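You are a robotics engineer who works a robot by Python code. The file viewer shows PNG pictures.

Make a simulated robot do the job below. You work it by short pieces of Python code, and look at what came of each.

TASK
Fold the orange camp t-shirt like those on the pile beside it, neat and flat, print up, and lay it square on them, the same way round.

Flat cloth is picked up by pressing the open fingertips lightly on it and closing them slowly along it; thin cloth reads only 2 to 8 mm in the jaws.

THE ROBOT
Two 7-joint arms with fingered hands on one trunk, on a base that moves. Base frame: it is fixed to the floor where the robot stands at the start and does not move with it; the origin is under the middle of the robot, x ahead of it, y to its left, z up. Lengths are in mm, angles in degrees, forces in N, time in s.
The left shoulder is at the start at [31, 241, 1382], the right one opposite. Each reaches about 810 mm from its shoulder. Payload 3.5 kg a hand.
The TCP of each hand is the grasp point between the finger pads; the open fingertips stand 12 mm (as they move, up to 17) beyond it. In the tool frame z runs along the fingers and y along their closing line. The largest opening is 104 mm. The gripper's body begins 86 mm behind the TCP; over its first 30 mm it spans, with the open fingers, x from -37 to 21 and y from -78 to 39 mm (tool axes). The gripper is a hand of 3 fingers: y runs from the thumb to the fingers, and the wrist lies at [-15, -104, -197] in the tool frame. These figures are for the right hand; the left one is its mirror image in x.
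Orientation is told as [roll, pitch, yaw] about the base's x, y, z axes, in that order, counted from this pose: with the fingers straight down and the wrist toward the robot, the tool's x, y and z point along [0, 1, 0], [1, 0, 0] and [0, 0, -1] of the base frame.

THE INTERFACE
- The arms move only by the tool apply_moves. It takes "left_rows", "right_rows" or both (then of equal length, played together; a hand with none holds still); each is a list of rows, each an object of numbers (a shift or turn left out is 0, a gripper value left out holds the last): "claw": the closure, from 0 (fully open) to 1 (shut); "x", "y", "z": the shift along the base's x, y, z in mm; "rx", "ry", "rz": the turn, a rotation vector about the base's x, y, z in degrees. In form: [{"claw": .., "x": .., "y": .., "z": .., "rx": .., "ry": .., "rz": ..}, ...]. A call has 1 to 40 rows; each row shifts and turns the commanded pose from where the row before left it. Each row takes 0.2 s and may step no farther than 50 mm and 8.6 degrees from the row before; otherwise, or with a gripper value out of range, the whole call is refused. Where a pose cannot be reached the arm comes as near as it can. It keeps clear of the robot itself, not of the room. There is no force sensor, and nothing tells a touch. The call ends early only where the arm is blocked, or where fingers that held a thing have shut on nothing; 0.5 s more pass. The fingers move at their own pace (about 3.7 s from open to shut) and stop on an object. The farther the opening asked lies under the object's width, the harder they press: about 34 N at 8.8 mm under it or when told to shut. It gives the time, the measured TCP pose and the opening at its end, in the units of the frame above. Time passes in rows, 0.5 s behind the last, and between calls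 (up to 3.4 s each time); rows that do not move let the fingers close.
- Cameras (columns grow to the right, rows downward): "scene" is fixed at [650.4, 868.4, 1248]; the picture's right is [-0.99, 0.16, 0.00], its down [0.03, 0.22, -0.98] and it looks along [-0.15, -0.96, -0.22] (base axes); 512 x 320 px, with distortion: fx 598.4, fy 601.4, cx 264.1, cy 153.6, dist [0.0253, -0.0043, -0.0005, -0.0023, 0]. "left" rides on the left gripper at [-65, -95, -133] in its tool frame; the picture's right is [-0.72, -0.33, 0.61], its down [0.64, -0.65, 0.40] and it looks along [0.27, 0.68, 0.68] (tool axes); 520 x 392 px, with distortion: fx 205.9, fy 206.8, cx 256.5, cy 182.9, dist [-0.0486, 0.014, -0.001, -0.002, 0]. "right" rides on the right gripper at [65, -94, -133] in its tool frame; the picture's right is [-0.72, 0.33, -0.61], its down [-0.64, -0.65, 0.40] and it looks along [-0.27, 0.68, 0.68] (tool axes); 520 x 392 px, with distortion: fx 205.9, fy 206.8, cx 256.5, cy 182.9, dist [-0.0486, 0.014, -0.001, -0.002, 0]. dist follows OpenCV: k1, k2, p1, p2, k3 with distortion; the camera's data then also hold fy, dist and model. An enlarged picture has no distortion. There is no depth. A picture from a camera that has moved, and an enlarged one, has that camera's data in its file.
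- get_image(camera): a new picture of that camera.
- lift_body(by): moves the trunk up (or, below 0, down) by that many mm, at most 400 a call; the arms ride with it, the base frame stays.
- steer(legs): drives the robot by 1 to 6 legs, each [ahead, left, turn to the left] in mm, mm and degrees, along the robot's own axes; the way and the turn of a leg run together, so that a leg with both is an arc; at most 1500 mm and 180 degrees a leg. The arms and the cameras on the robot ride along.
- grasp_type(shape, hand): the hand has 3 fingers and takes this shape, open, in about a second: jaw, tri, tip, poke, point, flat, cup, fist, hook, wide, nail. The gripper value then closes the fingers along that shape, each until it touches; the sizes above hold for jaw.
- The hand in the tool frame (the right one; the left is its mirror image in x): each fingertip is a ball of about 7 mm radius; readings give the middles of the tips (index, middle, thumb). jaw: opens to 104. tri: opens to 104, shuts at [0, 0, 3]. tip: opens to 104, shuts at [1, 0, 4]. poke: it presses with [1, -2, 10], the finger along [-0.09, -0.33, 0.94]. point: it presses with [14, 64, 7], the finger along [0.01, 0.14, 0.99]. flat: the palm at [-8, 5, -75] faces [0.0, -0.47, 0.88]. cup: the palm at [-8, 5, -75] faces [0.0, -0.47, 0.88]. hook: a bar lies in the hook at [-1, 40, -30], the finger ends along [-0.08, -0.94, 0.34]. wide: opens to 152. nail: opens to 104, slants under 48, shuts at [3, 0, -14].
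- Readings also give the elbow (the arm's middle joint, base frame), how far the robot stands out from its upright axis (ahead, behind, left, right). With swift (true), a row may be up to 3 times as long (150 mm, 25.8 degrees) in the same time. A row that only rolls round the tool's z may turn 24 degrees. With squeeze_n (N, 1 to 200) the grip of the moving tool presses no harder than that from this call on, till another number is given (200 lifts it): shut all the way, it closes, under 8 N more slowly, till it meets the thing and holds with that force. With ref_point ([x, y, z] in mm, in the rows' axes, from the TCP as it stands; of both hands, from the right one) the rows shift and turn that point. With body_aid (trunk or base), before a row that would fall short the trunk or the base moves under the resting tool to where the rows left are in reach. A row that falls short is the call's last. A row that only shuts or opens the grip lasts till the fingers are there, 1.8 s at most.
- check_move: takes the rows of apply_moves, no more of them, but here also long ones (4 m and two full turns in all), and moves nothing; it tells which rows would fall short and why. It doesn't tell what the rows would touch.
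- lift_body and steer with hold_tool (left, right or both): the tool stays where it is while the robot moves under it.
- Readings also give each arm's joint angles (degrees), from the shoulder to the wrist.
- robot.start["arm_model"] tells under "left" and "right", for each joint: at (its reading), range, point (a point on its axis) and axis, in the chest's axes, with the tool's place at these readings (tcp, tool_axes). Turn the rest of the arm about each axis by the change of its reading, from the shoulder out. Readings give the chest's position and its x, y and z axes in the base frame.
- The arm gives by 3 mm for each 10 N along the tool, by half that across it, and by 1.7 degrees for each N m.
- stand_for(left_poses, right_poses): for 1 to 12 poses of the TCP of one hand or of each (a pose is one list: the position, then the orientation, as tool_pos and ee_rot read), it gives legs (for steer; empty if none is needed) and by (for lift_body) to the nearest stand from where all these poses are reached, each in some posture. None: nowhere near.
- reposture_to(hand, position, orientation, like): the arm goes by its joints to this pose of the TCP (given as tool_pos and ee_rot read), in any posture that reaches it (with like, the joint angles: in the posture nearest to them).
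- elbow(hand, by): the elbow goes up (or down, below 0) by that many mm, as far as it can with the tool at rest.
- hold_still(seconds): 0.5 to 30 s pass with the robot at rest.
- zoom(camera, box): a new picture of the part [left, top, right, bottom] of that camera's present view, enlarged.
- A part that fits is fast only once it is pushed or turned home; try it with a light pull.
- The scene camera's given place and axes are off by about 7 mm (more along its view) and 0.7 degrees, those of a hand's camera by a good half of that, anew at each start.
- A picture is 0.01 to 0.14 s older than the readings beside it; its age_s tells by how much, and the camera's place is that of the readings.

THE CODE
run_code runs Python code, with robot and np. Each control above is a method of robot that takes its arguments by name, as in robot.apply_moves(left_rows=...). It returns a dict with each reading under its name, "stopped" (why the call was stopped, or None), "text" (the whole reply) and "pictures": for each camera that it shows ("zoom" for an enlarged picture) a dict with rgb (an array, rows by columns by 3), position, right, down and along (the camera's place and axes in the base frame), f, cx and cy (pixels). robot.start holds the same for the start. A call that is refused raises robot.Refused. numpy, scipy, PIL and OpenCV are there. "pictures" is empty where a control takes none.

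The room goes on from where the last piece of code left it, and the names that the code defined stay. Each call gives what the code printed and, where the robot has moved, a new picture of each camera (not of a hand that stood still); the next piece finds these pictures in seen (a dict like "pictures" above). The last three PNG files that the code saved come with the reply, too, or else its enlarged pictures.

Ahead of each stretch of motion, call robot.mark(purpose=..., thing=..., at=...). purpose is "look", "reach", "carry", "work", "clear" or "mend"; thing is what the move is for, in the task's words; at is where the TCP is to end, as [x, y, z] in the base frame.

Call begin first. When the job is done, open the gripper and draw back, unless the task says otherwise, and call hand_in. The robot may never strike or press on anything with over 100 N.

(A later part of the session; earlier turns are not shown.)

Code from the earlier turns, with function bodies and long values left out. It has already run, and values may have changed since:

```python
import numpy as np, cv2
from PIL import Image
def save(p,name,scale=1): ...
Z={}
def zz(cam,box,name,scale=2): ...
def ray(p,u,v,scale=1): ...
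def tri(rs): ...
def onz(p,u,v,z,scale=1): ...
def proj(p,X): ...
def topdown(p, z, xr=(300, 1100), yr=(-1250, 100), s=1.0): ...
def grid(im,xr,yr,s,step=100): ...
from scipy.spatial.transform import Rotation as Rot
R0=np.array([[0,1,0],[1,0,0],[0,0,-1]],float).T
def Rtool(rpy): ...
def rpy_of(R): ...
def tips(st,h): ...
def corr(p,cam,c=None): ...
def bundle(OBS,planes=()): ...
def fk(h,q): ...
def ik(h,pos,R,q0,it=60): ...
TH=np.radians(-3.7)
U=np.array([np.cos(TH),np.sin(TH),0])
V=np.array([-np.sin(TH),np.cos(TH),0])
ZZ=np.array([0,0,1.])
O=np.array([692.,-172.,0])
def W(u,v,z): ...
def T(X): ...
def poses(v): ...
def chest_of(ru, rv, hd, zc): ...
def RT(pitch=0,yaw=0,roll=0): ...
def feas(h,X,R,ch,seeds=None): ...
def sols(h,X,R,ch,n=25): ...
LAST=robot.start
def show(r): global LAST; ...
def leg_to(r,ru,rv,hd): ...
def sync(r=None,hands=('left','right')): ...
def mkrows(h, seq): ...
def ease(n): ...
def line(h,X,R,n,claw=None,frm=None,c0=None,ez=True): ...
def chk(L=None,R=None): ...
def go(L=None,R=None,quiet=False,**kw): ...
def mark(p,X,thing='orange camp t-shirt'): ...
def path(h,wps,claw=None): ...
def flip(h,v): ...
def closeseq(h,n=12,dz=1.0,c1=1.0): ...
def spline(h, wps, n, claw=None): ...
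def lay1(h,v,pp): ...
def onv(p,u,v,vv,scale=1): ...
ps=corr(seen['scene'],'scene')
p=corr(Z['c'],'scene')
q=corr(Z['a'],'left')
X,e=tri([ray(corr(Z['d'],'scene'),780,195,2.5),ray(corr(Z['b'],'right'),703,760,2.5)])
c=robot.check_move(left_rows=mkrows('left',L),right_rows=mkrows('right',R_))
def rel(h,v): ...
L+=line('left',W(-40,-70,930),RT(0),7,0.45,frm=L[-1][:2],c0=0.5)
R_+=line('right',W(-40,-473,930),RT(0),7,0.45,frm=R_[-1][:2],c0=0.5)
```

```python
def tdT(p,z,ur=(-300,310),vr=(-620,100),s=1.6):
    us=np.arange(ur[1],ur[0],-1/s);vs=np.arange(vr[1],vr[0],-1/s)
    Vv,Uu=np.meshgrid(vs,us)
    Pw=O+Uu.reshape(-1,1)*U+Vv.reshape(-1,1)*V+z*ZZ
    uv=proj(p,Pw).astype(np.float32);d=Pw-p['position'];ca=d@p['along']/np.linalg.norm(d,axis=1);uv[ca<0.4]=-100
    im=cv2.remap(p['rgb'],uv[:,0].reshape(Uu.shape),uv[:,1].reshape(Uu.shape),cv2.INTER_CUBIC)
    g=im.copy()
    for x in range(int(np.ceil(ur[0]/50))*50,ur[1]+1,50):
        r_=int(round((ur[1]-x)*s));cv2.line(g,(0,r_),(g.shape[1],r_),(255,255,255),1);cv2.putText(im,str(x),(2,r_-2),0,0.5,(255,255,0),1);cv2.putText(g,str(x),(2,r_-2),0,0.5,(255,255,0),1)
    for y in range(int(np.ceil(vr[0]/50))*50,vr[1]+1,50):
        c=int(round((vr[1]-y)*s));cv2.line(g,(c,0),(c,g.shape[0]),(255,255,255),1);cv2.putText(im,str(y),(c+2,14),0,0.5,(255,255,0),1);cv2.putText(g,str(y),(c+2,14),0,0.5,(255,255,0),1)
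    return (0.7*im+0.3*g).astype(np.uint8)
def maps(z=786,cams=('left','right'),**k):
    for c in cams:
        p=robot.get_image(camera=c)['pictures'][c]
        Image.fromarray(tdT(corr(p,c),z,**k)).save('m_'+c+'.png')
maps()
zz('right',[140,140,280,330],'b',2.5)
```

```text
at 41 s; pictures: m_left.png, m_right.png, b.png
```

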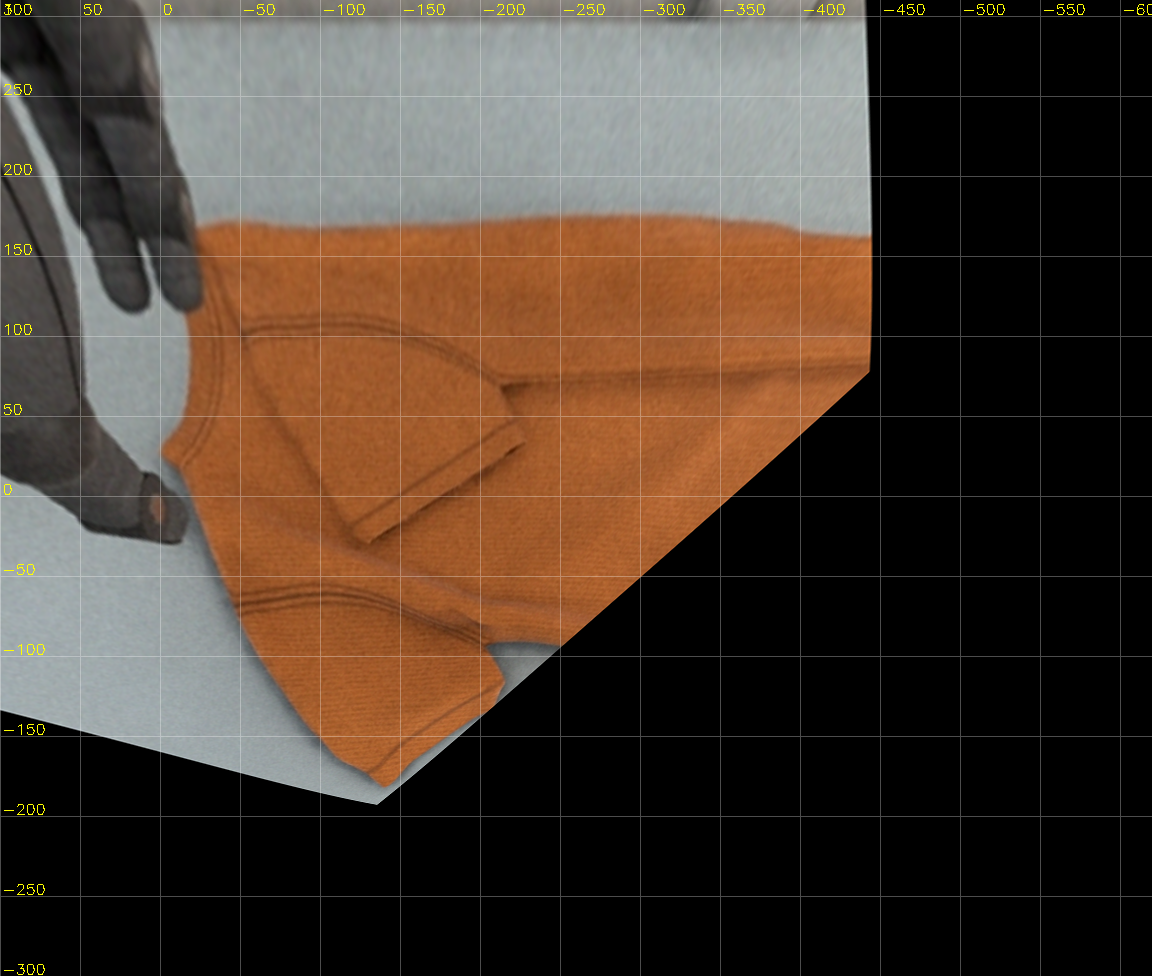

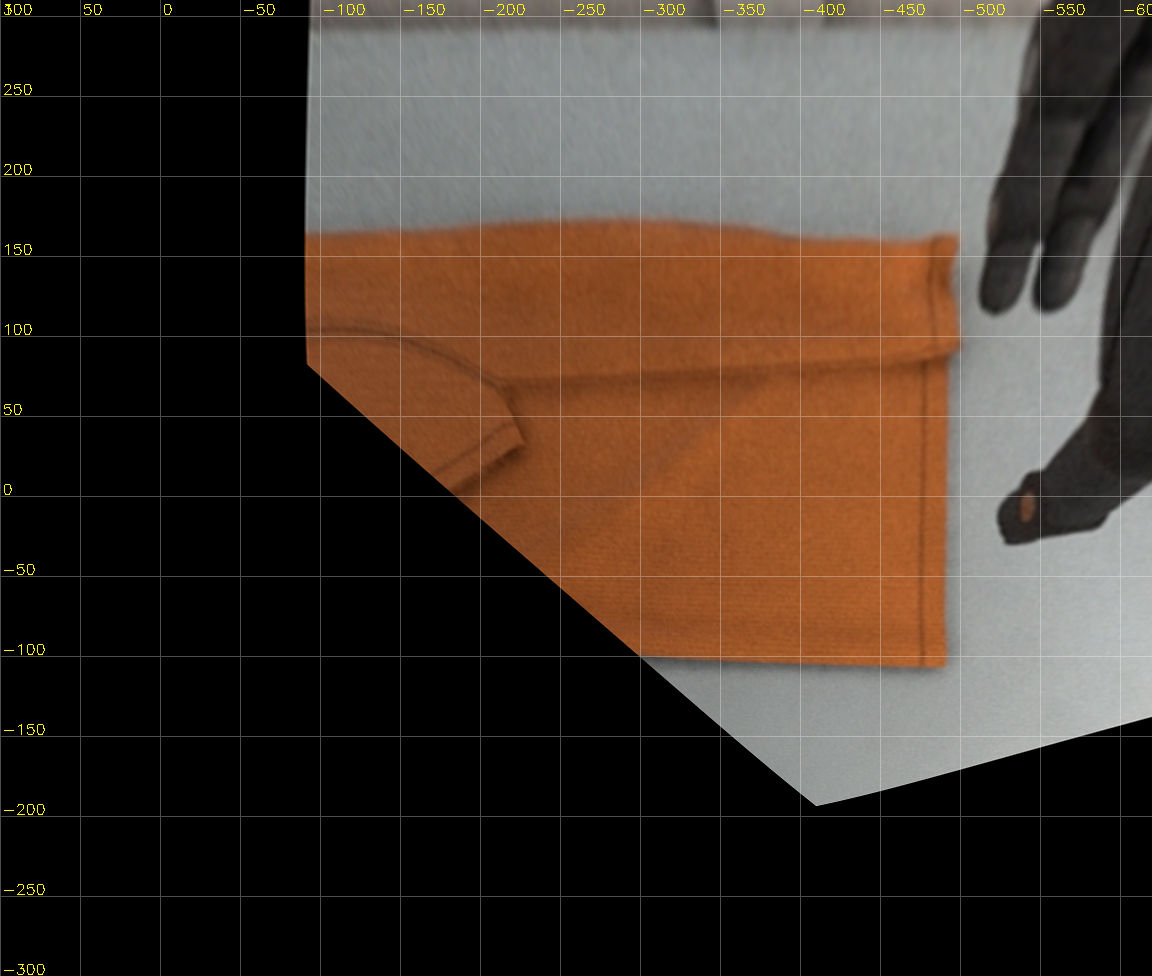

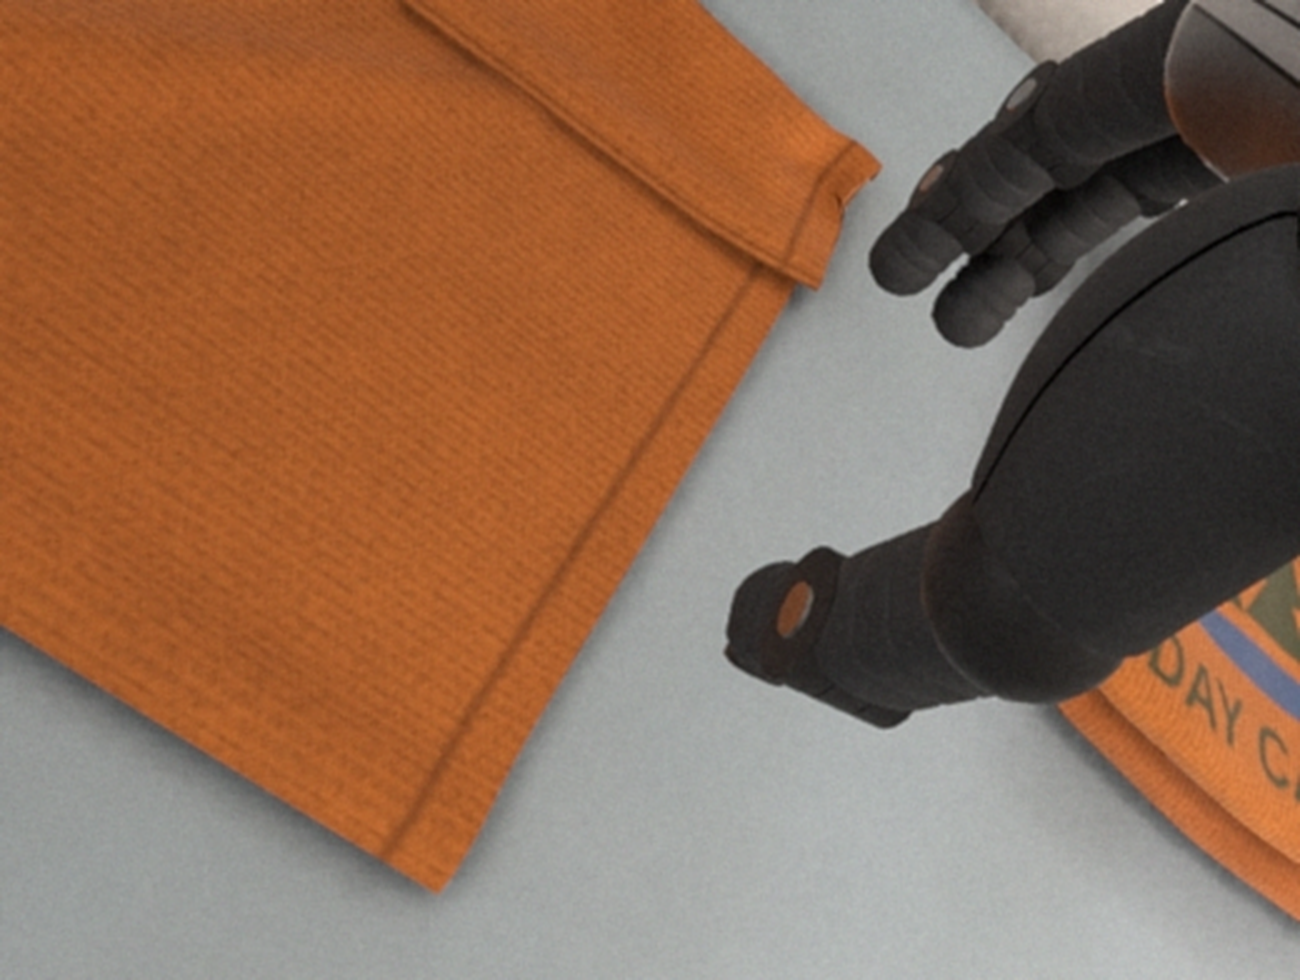

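```python
zz('scene',[100,185,155,220],'c',2.5)
zz('right',[205,150,270,205],'b',2.5)
zz('scene',[62,240,162,295],'d',2.5)
```

```text
at 41 s; pictures: c.png, b.png, d.png
```

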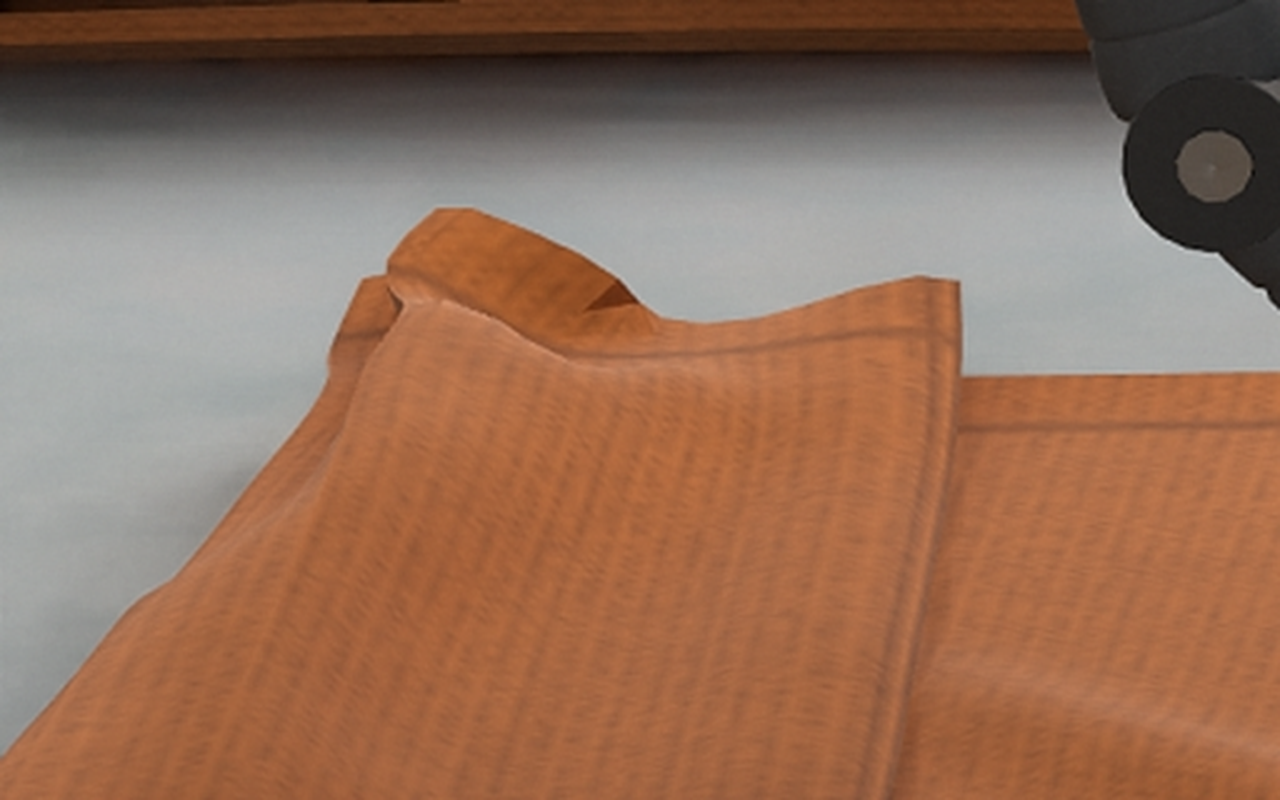

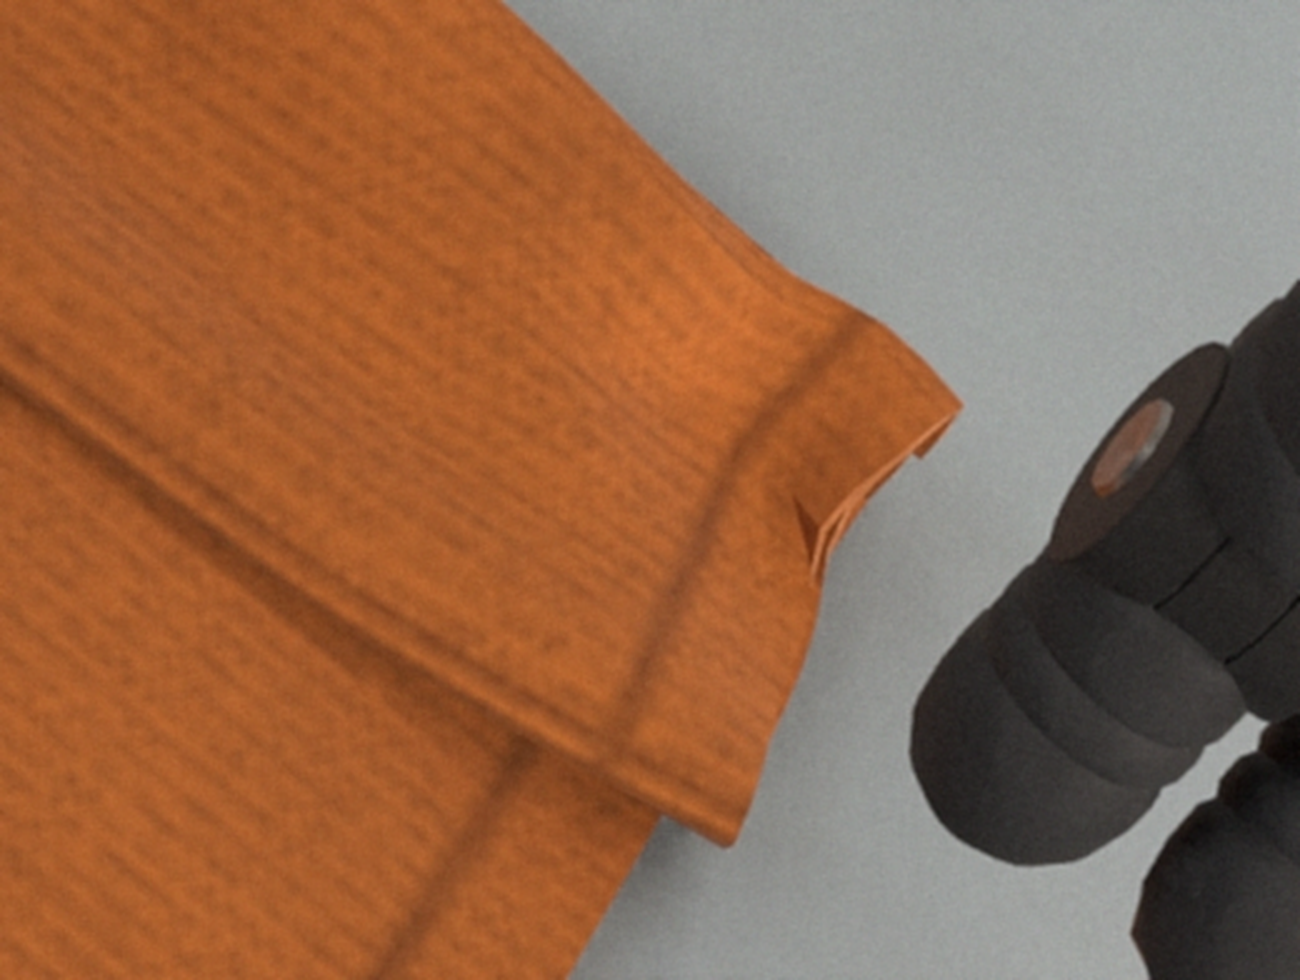

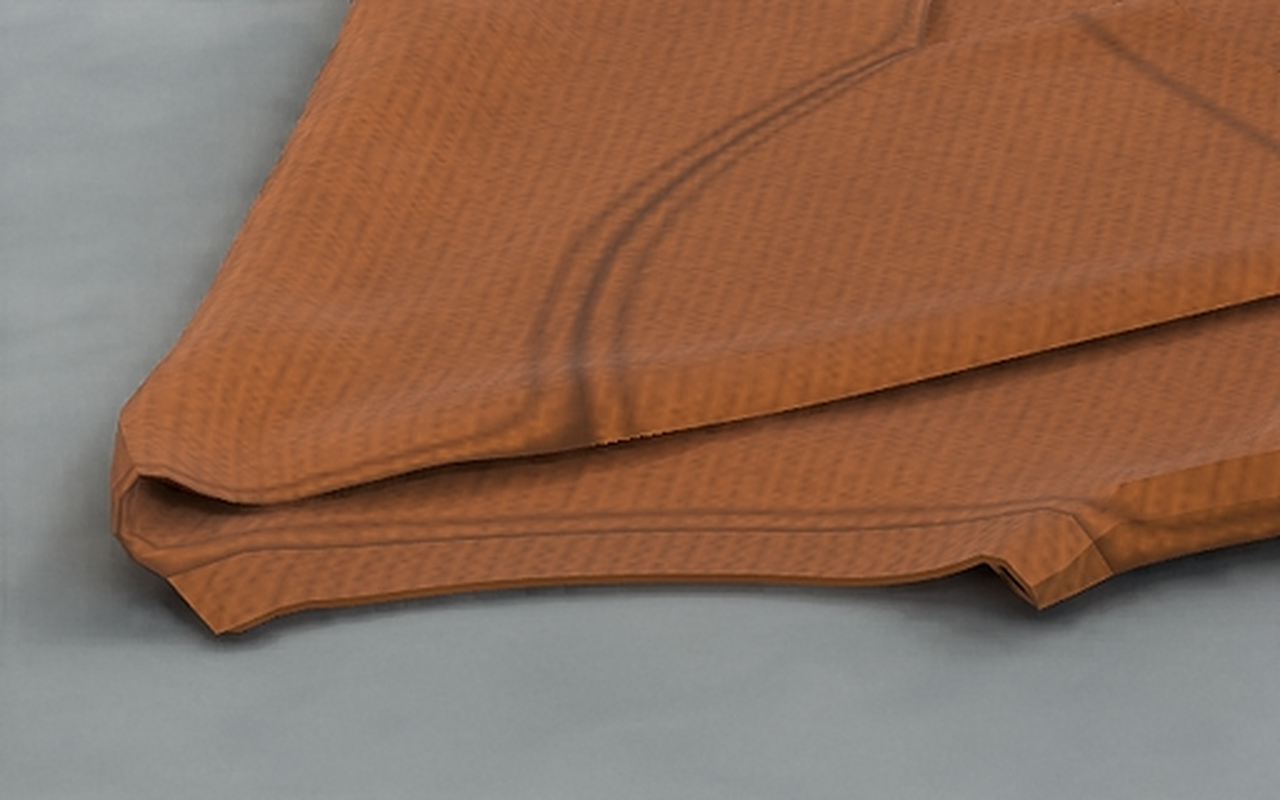

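```python
X,e=tri([ray(corr(Z['c'],'scene'),960,285,2.5),ray(corr(Z['b'],'right'),735,845,2.5)]);print('flap hem corner',T(X),e)
X,e=tri([ray(corr(Z['c'],'scene'),455,210,2.5),ray(corr(Z['b'],'right'),962,405,2.5)]);print('tuck top',T(X),e)
zz('left',[300,110,420,250],'a',2.5)
zz('scene',[125,215,205,265],'c2',2.5)
zz('scene',[185,220,265,275],'c3',2.5)
```

```text
flap hem corner [  85.6 -499.2  793.8] [0.0, 0.0]
tuck top [ 140.9 -494.   805.6] [0.3, 0.3]
at 41 s; pictures: a.png, c2.png, c3.png
```

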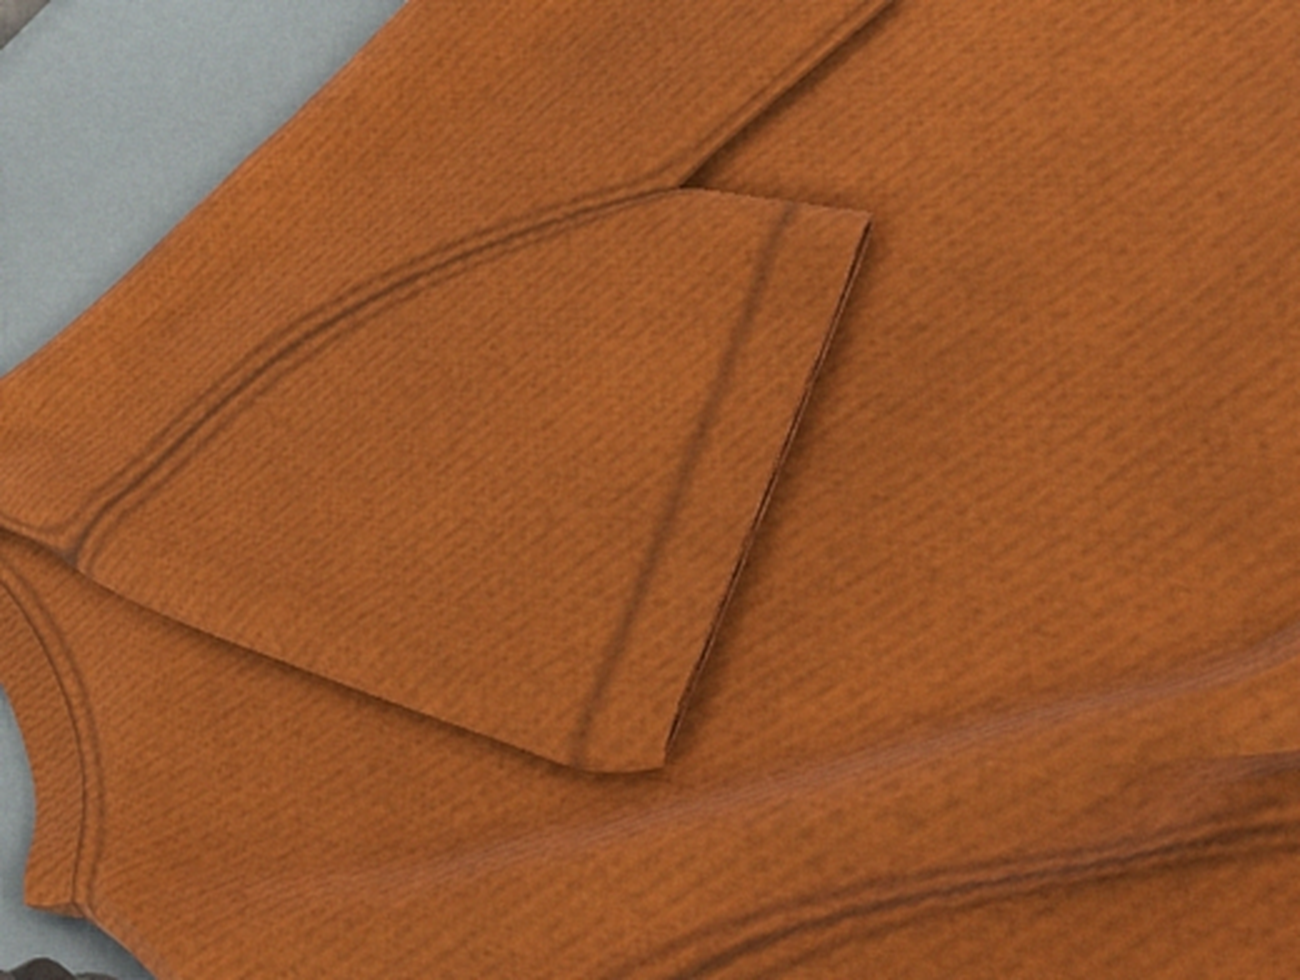

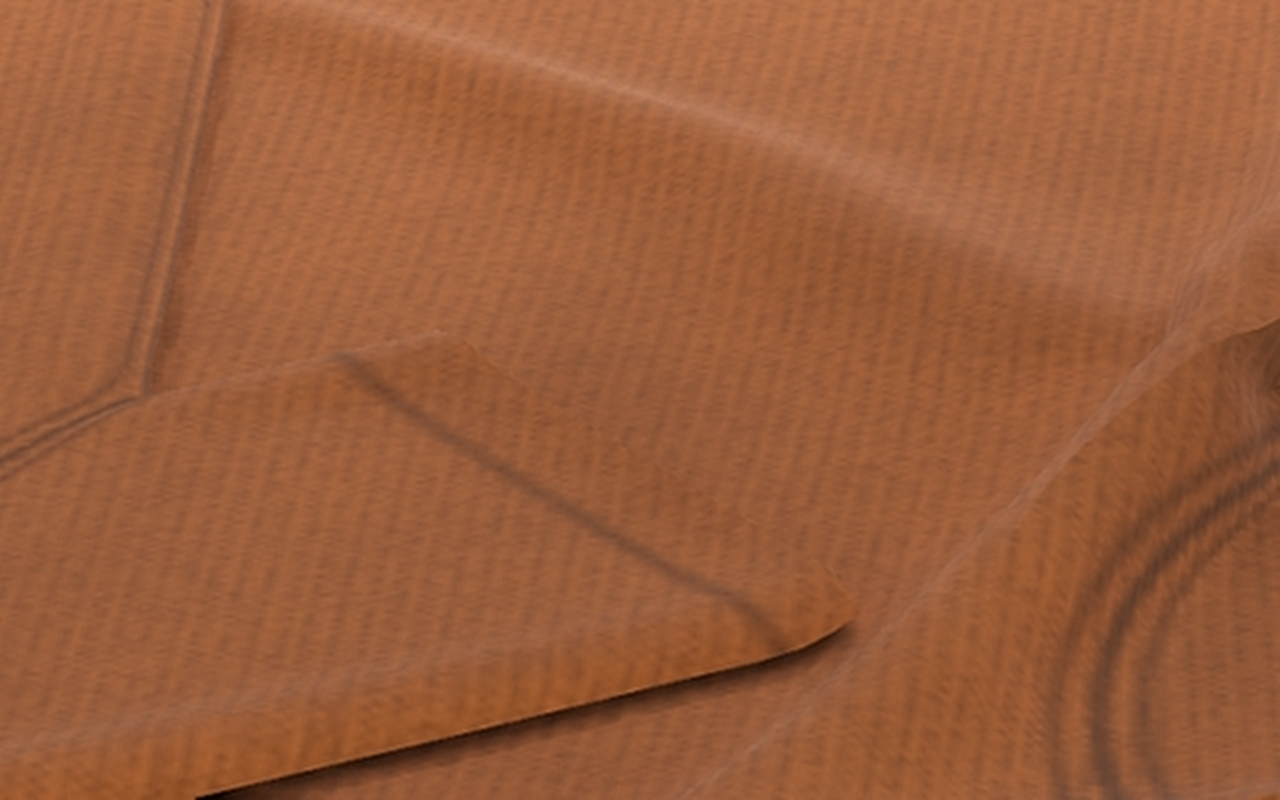

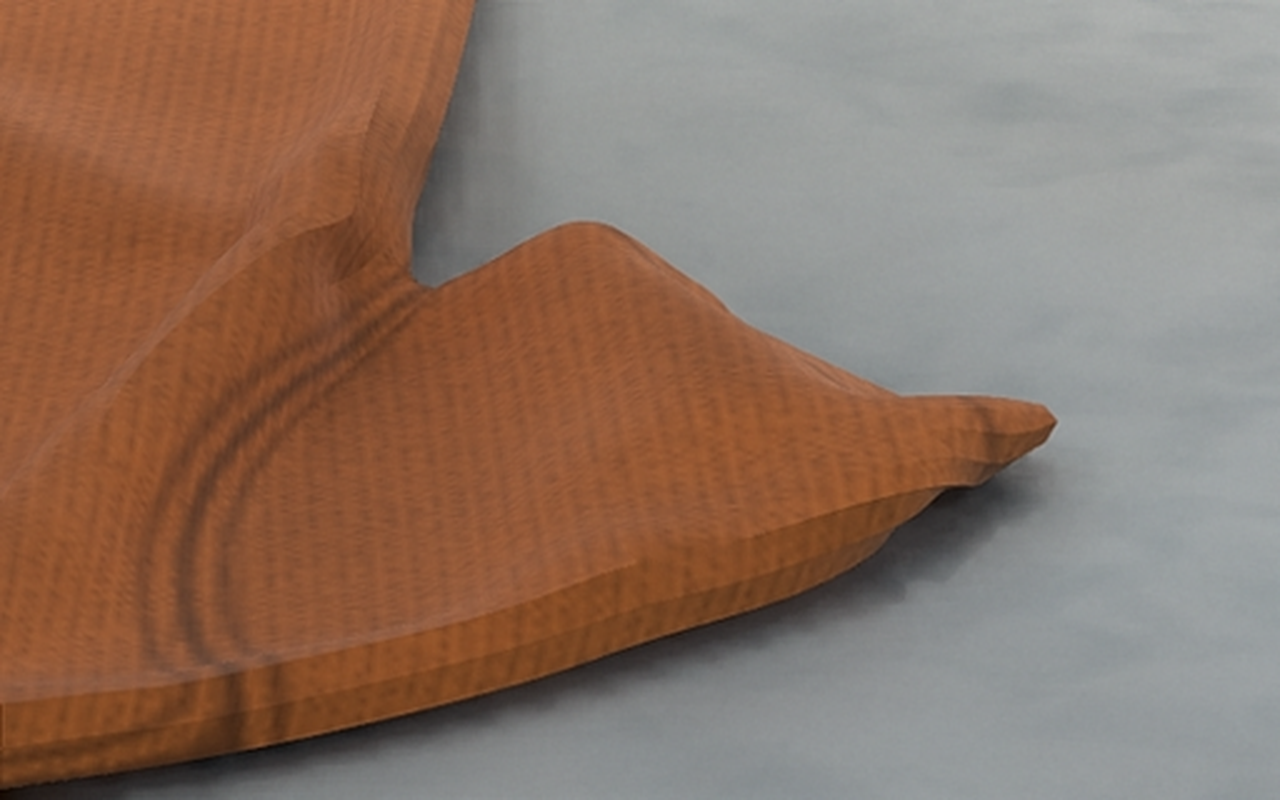

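```python
A=corr(Z['a'],'left');C2=corr(Z['c2'],'scene');Dd=corr(Z['d'],'scene')
for n,(a,c,pc) in dict(tip=((665,767),(855,618),C2),cuffline=((578,768),(788,650),C2),low=((872,213),(440,332),C2),pit=((680,187),(145,396),C2),shseam=((72,566),(592,443),Dd),collar=((26,905),(1038,610),Dd),neck=((80,915),(1112,573),Dd)).items():
    X,e=tri([ray(A,*a,2.5),ray(pc,*c,2.5)]);print(n,T(X),e)
print('far collar tip',T(onz(Dd,222,634,779,2.5)),'ridge',onv(Dd,112,500,-20,2.5),onv(Dd,135,476,-22,2.5))
```

```text
tip [ -29.9 -130.5  784.8] [0.5, 0.5]
cuffline [ -21.9 -118.3  785.8] [0.0, 0.0]
low [  31.8 -227.5  788.9] [0.4, 0.4]
pit [  68.7 -212.3  785.9] [0.5, 0.5]
shseam [ 96.1 -51.3 786.8] [0.1, 0.1]
collar [ 26.9   1.7 783.1] [0.7, 0.7]
neck [ 17.3  -9.9 782.8] [0.0, 0.0]
far collar tip [140.2  -6.9 779. ] ridge [157.2 -20.  793.9] [154.3 -22.  796.5]
at 41 s; pictures: none, as the robot has not moved
```

```python
def RY(yaw,pitch=0,roll=0):
    # yaw relative to the table, then pitch and roll about the hand's own axes
    return Rot.from_euler('z',yaw+np.degrees(TH),degrees=True).as_matrix()@Rot.from_euler('y',pitch,degrees=True).as_matrix()@Rot.from_euler('x',roll,degrees=True).as_matrix()@R0
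def tipsT(h,r=None):
    return np.array([T(x) for x in tips(r or LAST,h)])
RL=RY(-55,-3);RR=RY(0,-3)
L=spline('left',[(W(14,-110,835),RL),(W(16.4,-112,797),RL)],12,0.66)
R_=spline('right',[(W(92,-476,840),RR),(W(96,-476,797),RR)],12,0.66)
c=robot.check_move(left_rows=mkrows('left',L),right_rows=mkrows('right',R_));print(c['text'])
if 'every row is in reach' in c['text']:
    mark('mend',W(96,-476,797))
    r=go(L,R_)
    print(tipsT('left'),tipsT('right'))
    zz('left',[200,150,330,280],'a',2);zz('right',[190,150,320,280],'b',2);zz('scene',[100,185,220,275],'c',2.5)
```

```text
every row is in reach
left fingertips at the last pose, as now bent (base frame): [[715.0, -318.0, 794.0], [730.0, -309.0, 794.0], [683.0, -254.0, 792.0]]
right fingertips at the last pose, as now bent (base frame): [[793.0, -649.0, 795.0], [793.0, -666.0, 795.0], [722.0, -651.0, 792.0]]
Traceback (most recent call last):
  File "code38", line 13, in <module>
    r=go(L,R_)
  File "code15", line 31, in go
    r=robot.apply_moves(**a,**kw)
Refused: row 4 steps farther than a row can; nothing moved
at 41 s; pictures: scene
```

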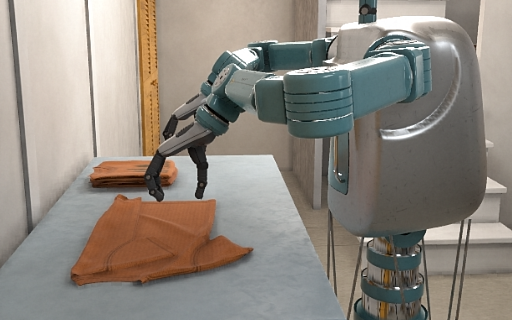

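```python
def steps(h,S):
    rows=mkrows(h,S);return max(np.linalg.norm([r['x'],r['y'],r['z']]) for r in rows),max(np.linalg.norm([r['rx'],r['ry'],r['rz']]) for r in rows)
L=spline('left',[(W(14,-110,825),RL),(W(16.4,-112,797),RL)],15,0.66)
R_=spline('right',[(W(92,-476,835),RR),(W(96,-476,797),RR)],15,0.66)
print(steps('left',L),steps('right',R_))
r=go(L,R_)
print(tipsT('left'),tipsT('right'))
zz('left',[200,150,330,280],'a',2);zz('right',[190,150,320,280],'b',2);zz('scene',[100,185,220,275],'c',2.5)
```

```text
(np.float64(12.970422759151772), np.float64(6.755487379195783)) (np.float64(17.5050307671602), np.float64(0.3813123626940776))
t 44.1 stopped None base [155.2, -407.8, -3.6] chest [214.5, -411.7, 1162.7]
left T [  17.4 -112.   796.3] rot [0.0, -2.9, -58.8] gap 36.0 tips [[-6.1, 25.5, 3.5], [10.9, 25.8, 4.0], [-0.1, -25.0, 3.6]] q [81.7, 46.9, -97.3, 93.3, 82.7, -31.1, -9.9] elb [478.0, 13.0, 1087.0]
right T [  96.6 -476.   796.8] rot [-0.1, -2.8, -3.5] gap 36.0 tips [[5.5, 24.3, 4.2], [-10.8, 25.0, 4.7], [0.6, -26.4, 3.0]] q [81.1, 39.2, -95.3, 87.8, 36.9, -52.4, 69.9] elb [445.0, -837.0, 1078.0]
left err [ 1.  -0.  -0.7]
right err [ 0.6  0.  -0.2]
[[  27.  -136.5  794.1]
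 [  41.2 -127.1  793.6]
 [   3.1  -91.7  791.4]] [[ 121.1 -470.4  793.8]
 [ 121.9 -486.7  793.3]
 [  70.4 -475.5  792.5]]
at 44 s; pictures: scene, right, left, a.png, b.png, c.png
```

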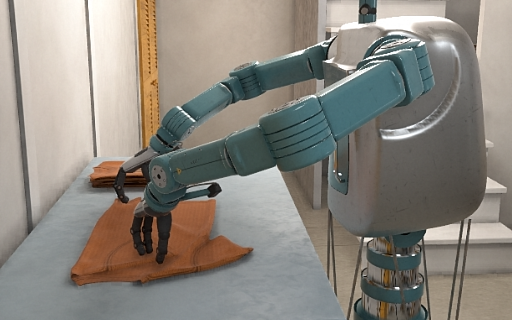

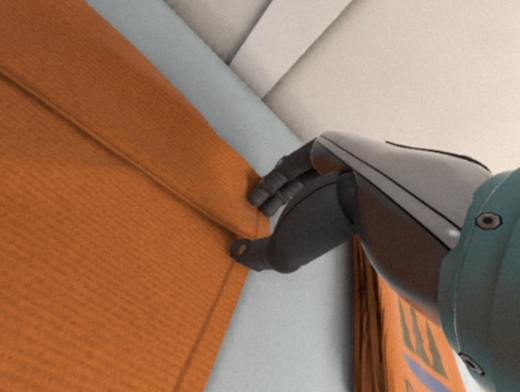

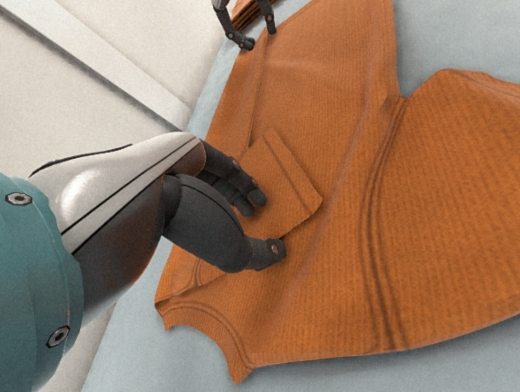

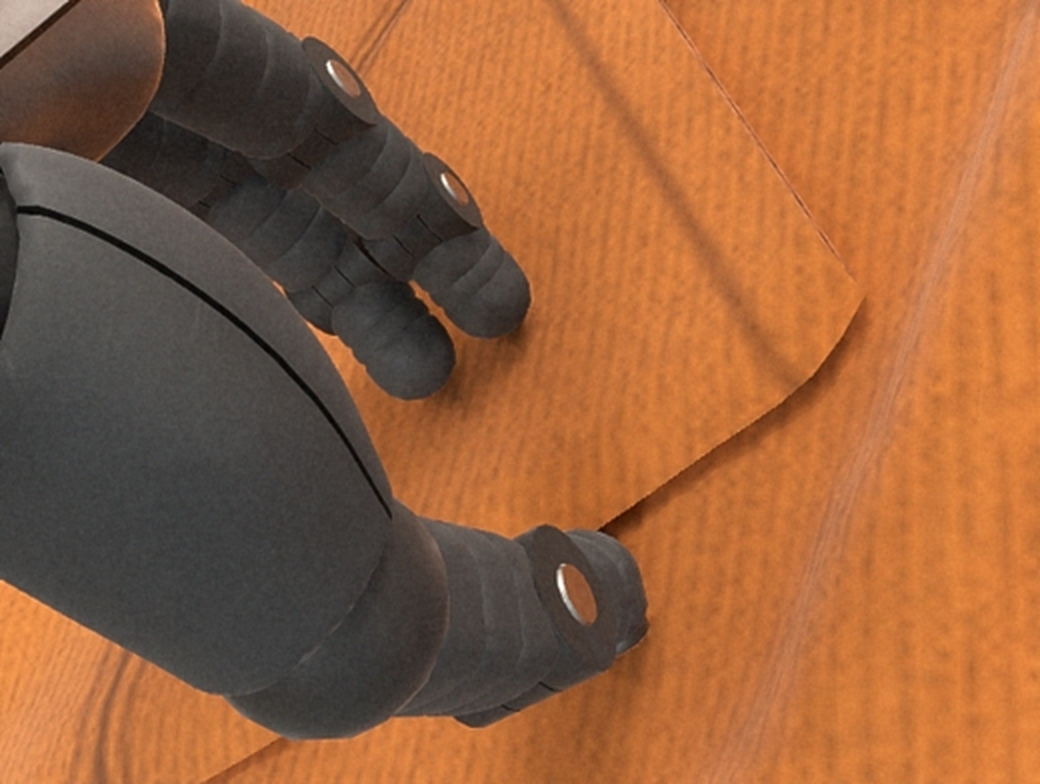

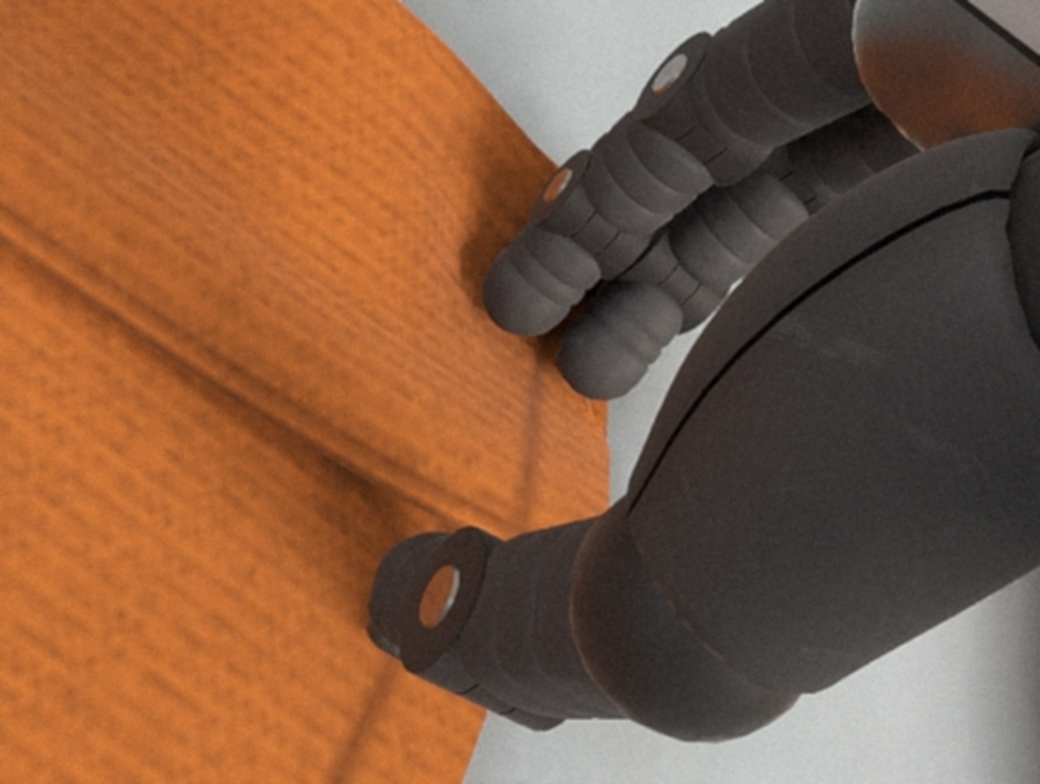

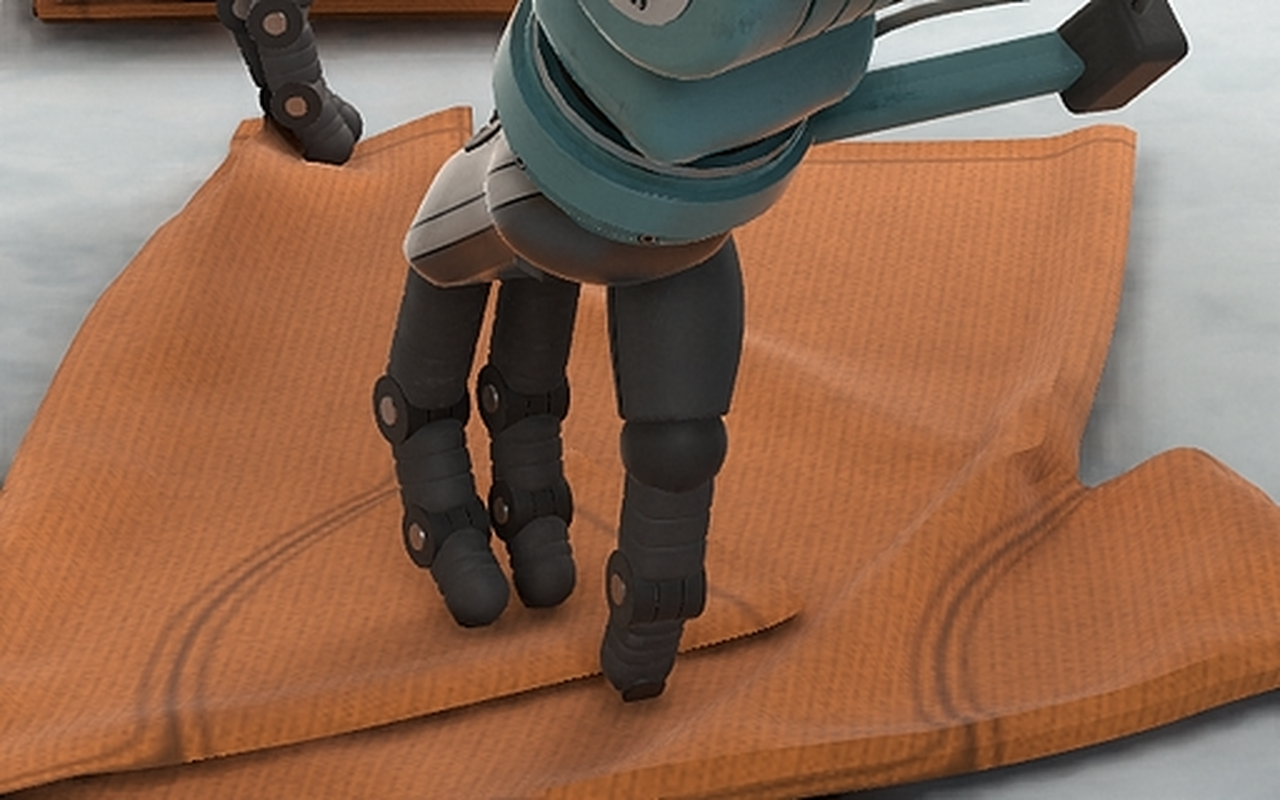

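```python
RL=RY(-55,-1.5);RR=RY(0,-3)
def ydir(R): y=R[:,1].copy();y[2]=0;return y/np.linalg.norm(y)
def edgeclose(h,X,R,c0,n=10,shift=1.0,dz=0):
    a=line(h,X,R,2,c0)
    d=shift*51.7*(1-c0)*0.9
    b=line(h,X+ydir(R)*d+ZZ*dz,R,n,1.0,frm=(X,R),c0=c0,ez=False)
    return a+b+[b[-1]]*2
r=go(edgeclose('left',W(16,-112,794.3),RL,0.66),edgeclose('right',W(96,-476,794.6),RR,0.66))
print(tipsT('left'),tipsT('right'))
zz('left',[200,150,330,280],'a',2);zz('right',[190,150,320,280],'b',2);zz('scene',[100,185,220,275],'c',2.5)
```

```text
t 47.5 stopped None base [155.3, -407.8, -3.6] chest [214.2, -411.5, 1162.7]
left T [  26.3 -125.1  794.7] rot [0.1, -1.5, -58.7] gap 2.8 tips [[-6.2, 9.6, 4.2], [12.2, 3.5, 1.1], [-1.8, -2.9, -0.4]] q [82.1, 43.3, -97.1, 90.3, 81.9, -33.1, -8.3] elb [489.0, -3.0, 1085.0]
right T [ 112.3 -475.7  794.9] rot [0.0, -2.8, -3.5] gap 3.8 tips [[6.2, 8.1, 2.6], [-12.0, 6.2, 1.5], [-1.3, -2.5, -0.1]] q [81.2, 36.9, -94.9, 82.7, 38.8, -50.4, 67.2] elb [452.0, -827.0, 1076.0]
left err [ 1.3 -0.1  0.4]
right err [0.5 0.3 0.3]
[[  26.8 -136.6  790.7]
 [  38.3 -121.   793.7]
 [  23.2 -123.7  795. ]] [[ 120.5 -469.5  792.7]
 [ 118.6 -487.7  793.7]
 [ 109.8 -477.1  794.9]]
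at 47 s; pictures: scene, right, left, a.png, b.png, c.png
```

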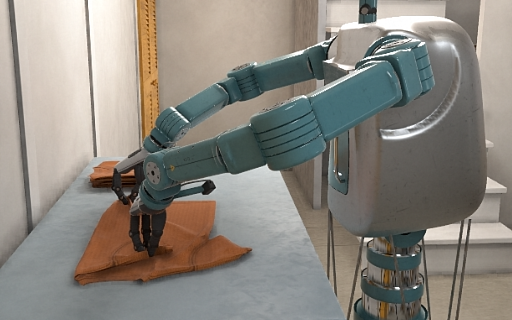

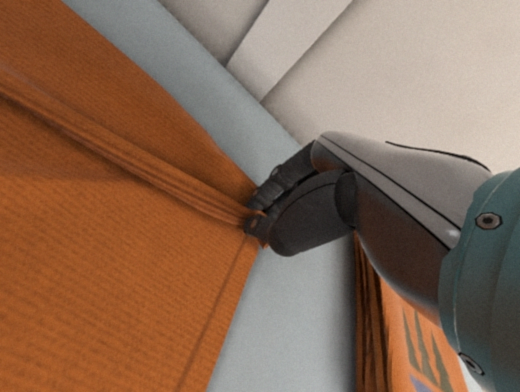

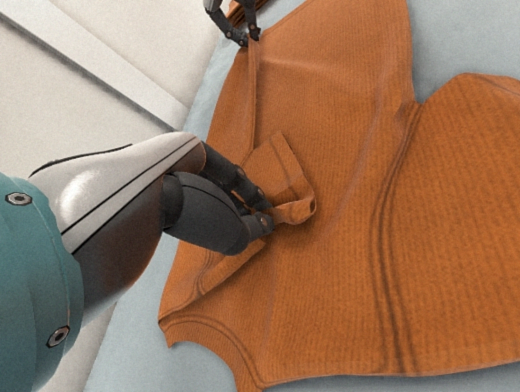

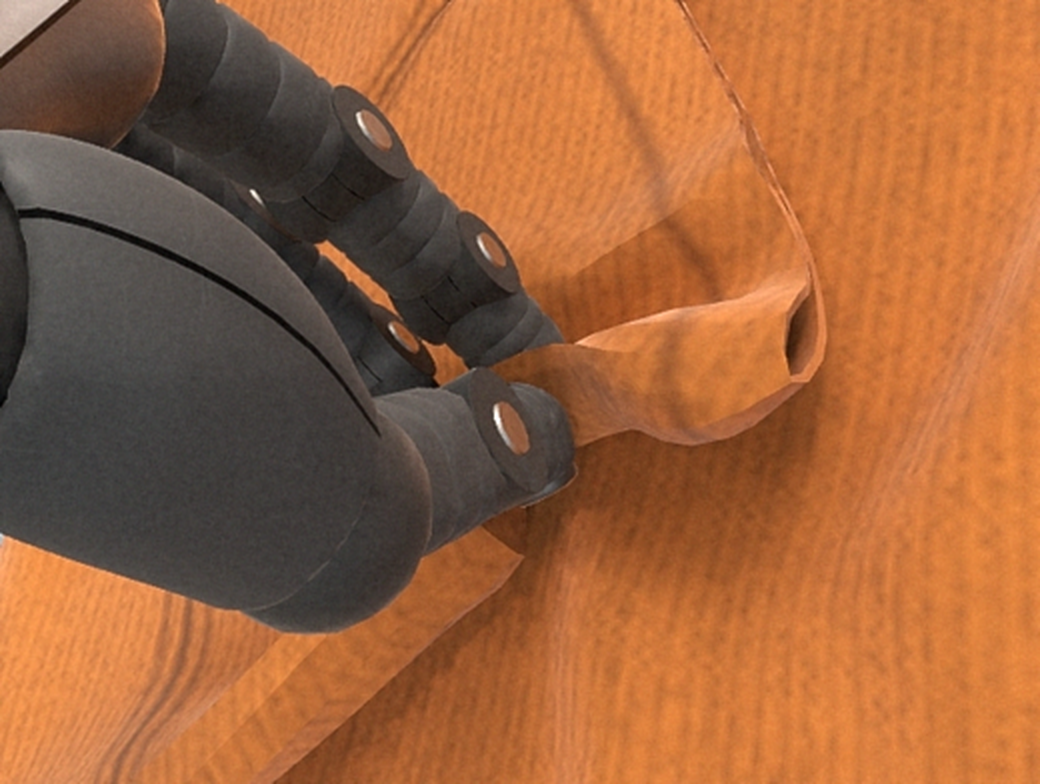

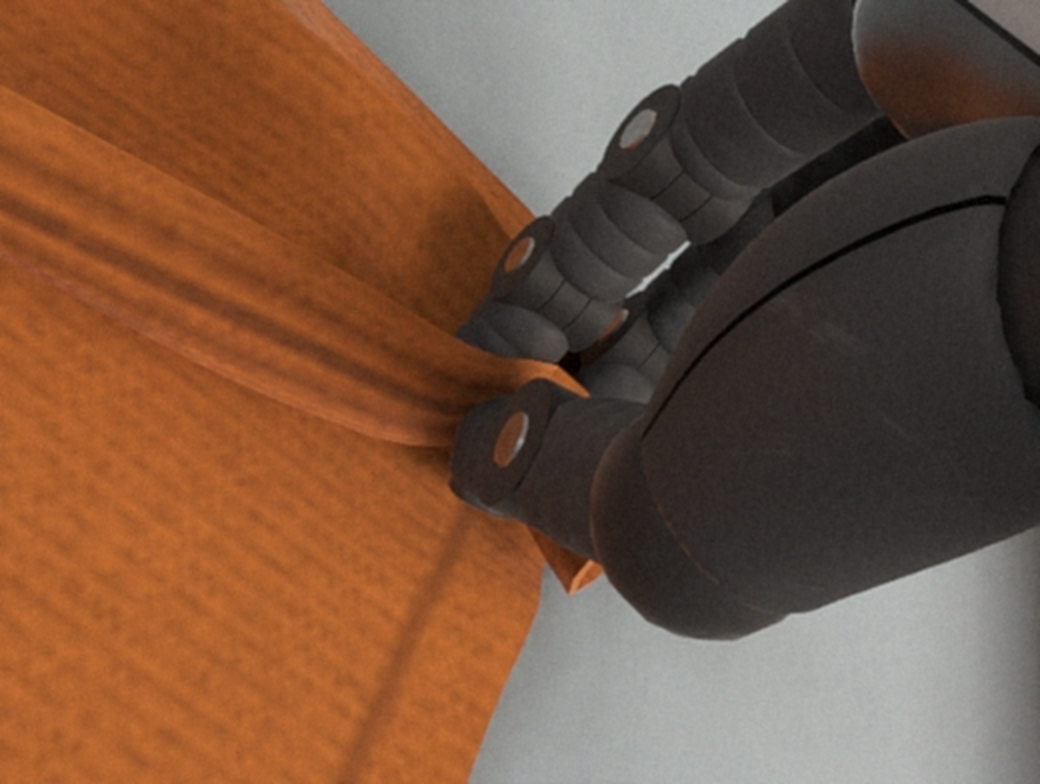

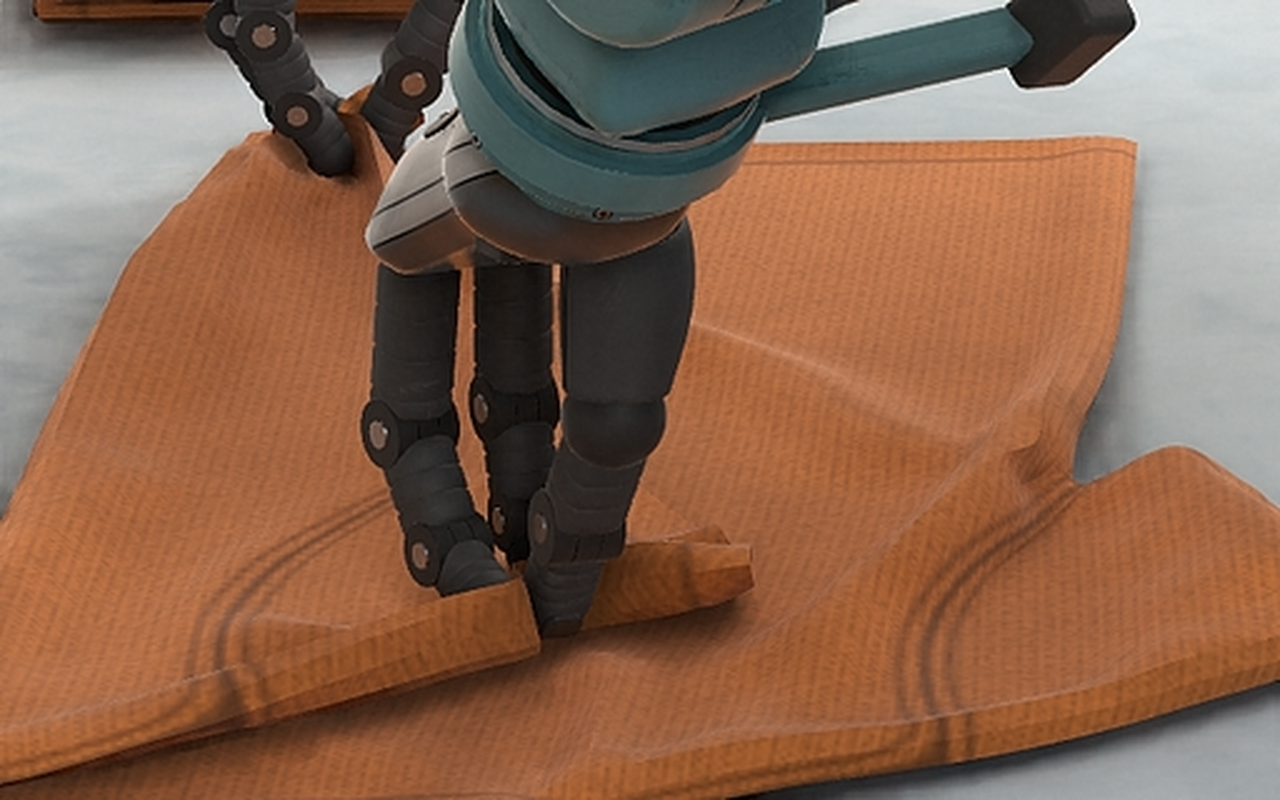

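```python
mark('mend',W(140,-476,835))
r=go(line('left',W(75,-125,855),RL,6),line('right',W(135,-476,830),RR,6))
zz('left',[150,0,420,390],'a',2);zz('scene',[60,170,260,295],'c',2.5)
```

```text
t 49.2 stopped None base [155.3, -407.8, -3.6] chest [214.8, -411.7, 1162.0]
left T [  75.7 -126.   854.8] rot [0.1, -1.3, -58.8] gap 1.4 tips [[-6.2, 9.6, 4.2], [10.8, 3.4, 2.1], [-2.4, -2.7, 1.4]] q [88.1, 39.0, -92.9, 81.0, 93.8, -41.6, -17.9] elb [509.0, -23.0, 1106.9]
right T [ 135.5 -476.1  829.6] rot [-0.1, -2.7, -3.5] gap 3.8 tips [[6.2, 8.1, 2.6], [-12.0, 6.2, 1.5], [-1.3, -2.5, -0.1]] q [86.0, 35.4, -94.8, 79.3, 45.6, -51.2, 61.9] elb [462.0, -821.0, 1095.0]
left err [ 0.7 -1.  -0.2]
right err [ 0.5 -0.1 -0.4]
at 49 s; pictures: scene, right, left, a.png, c.png
```

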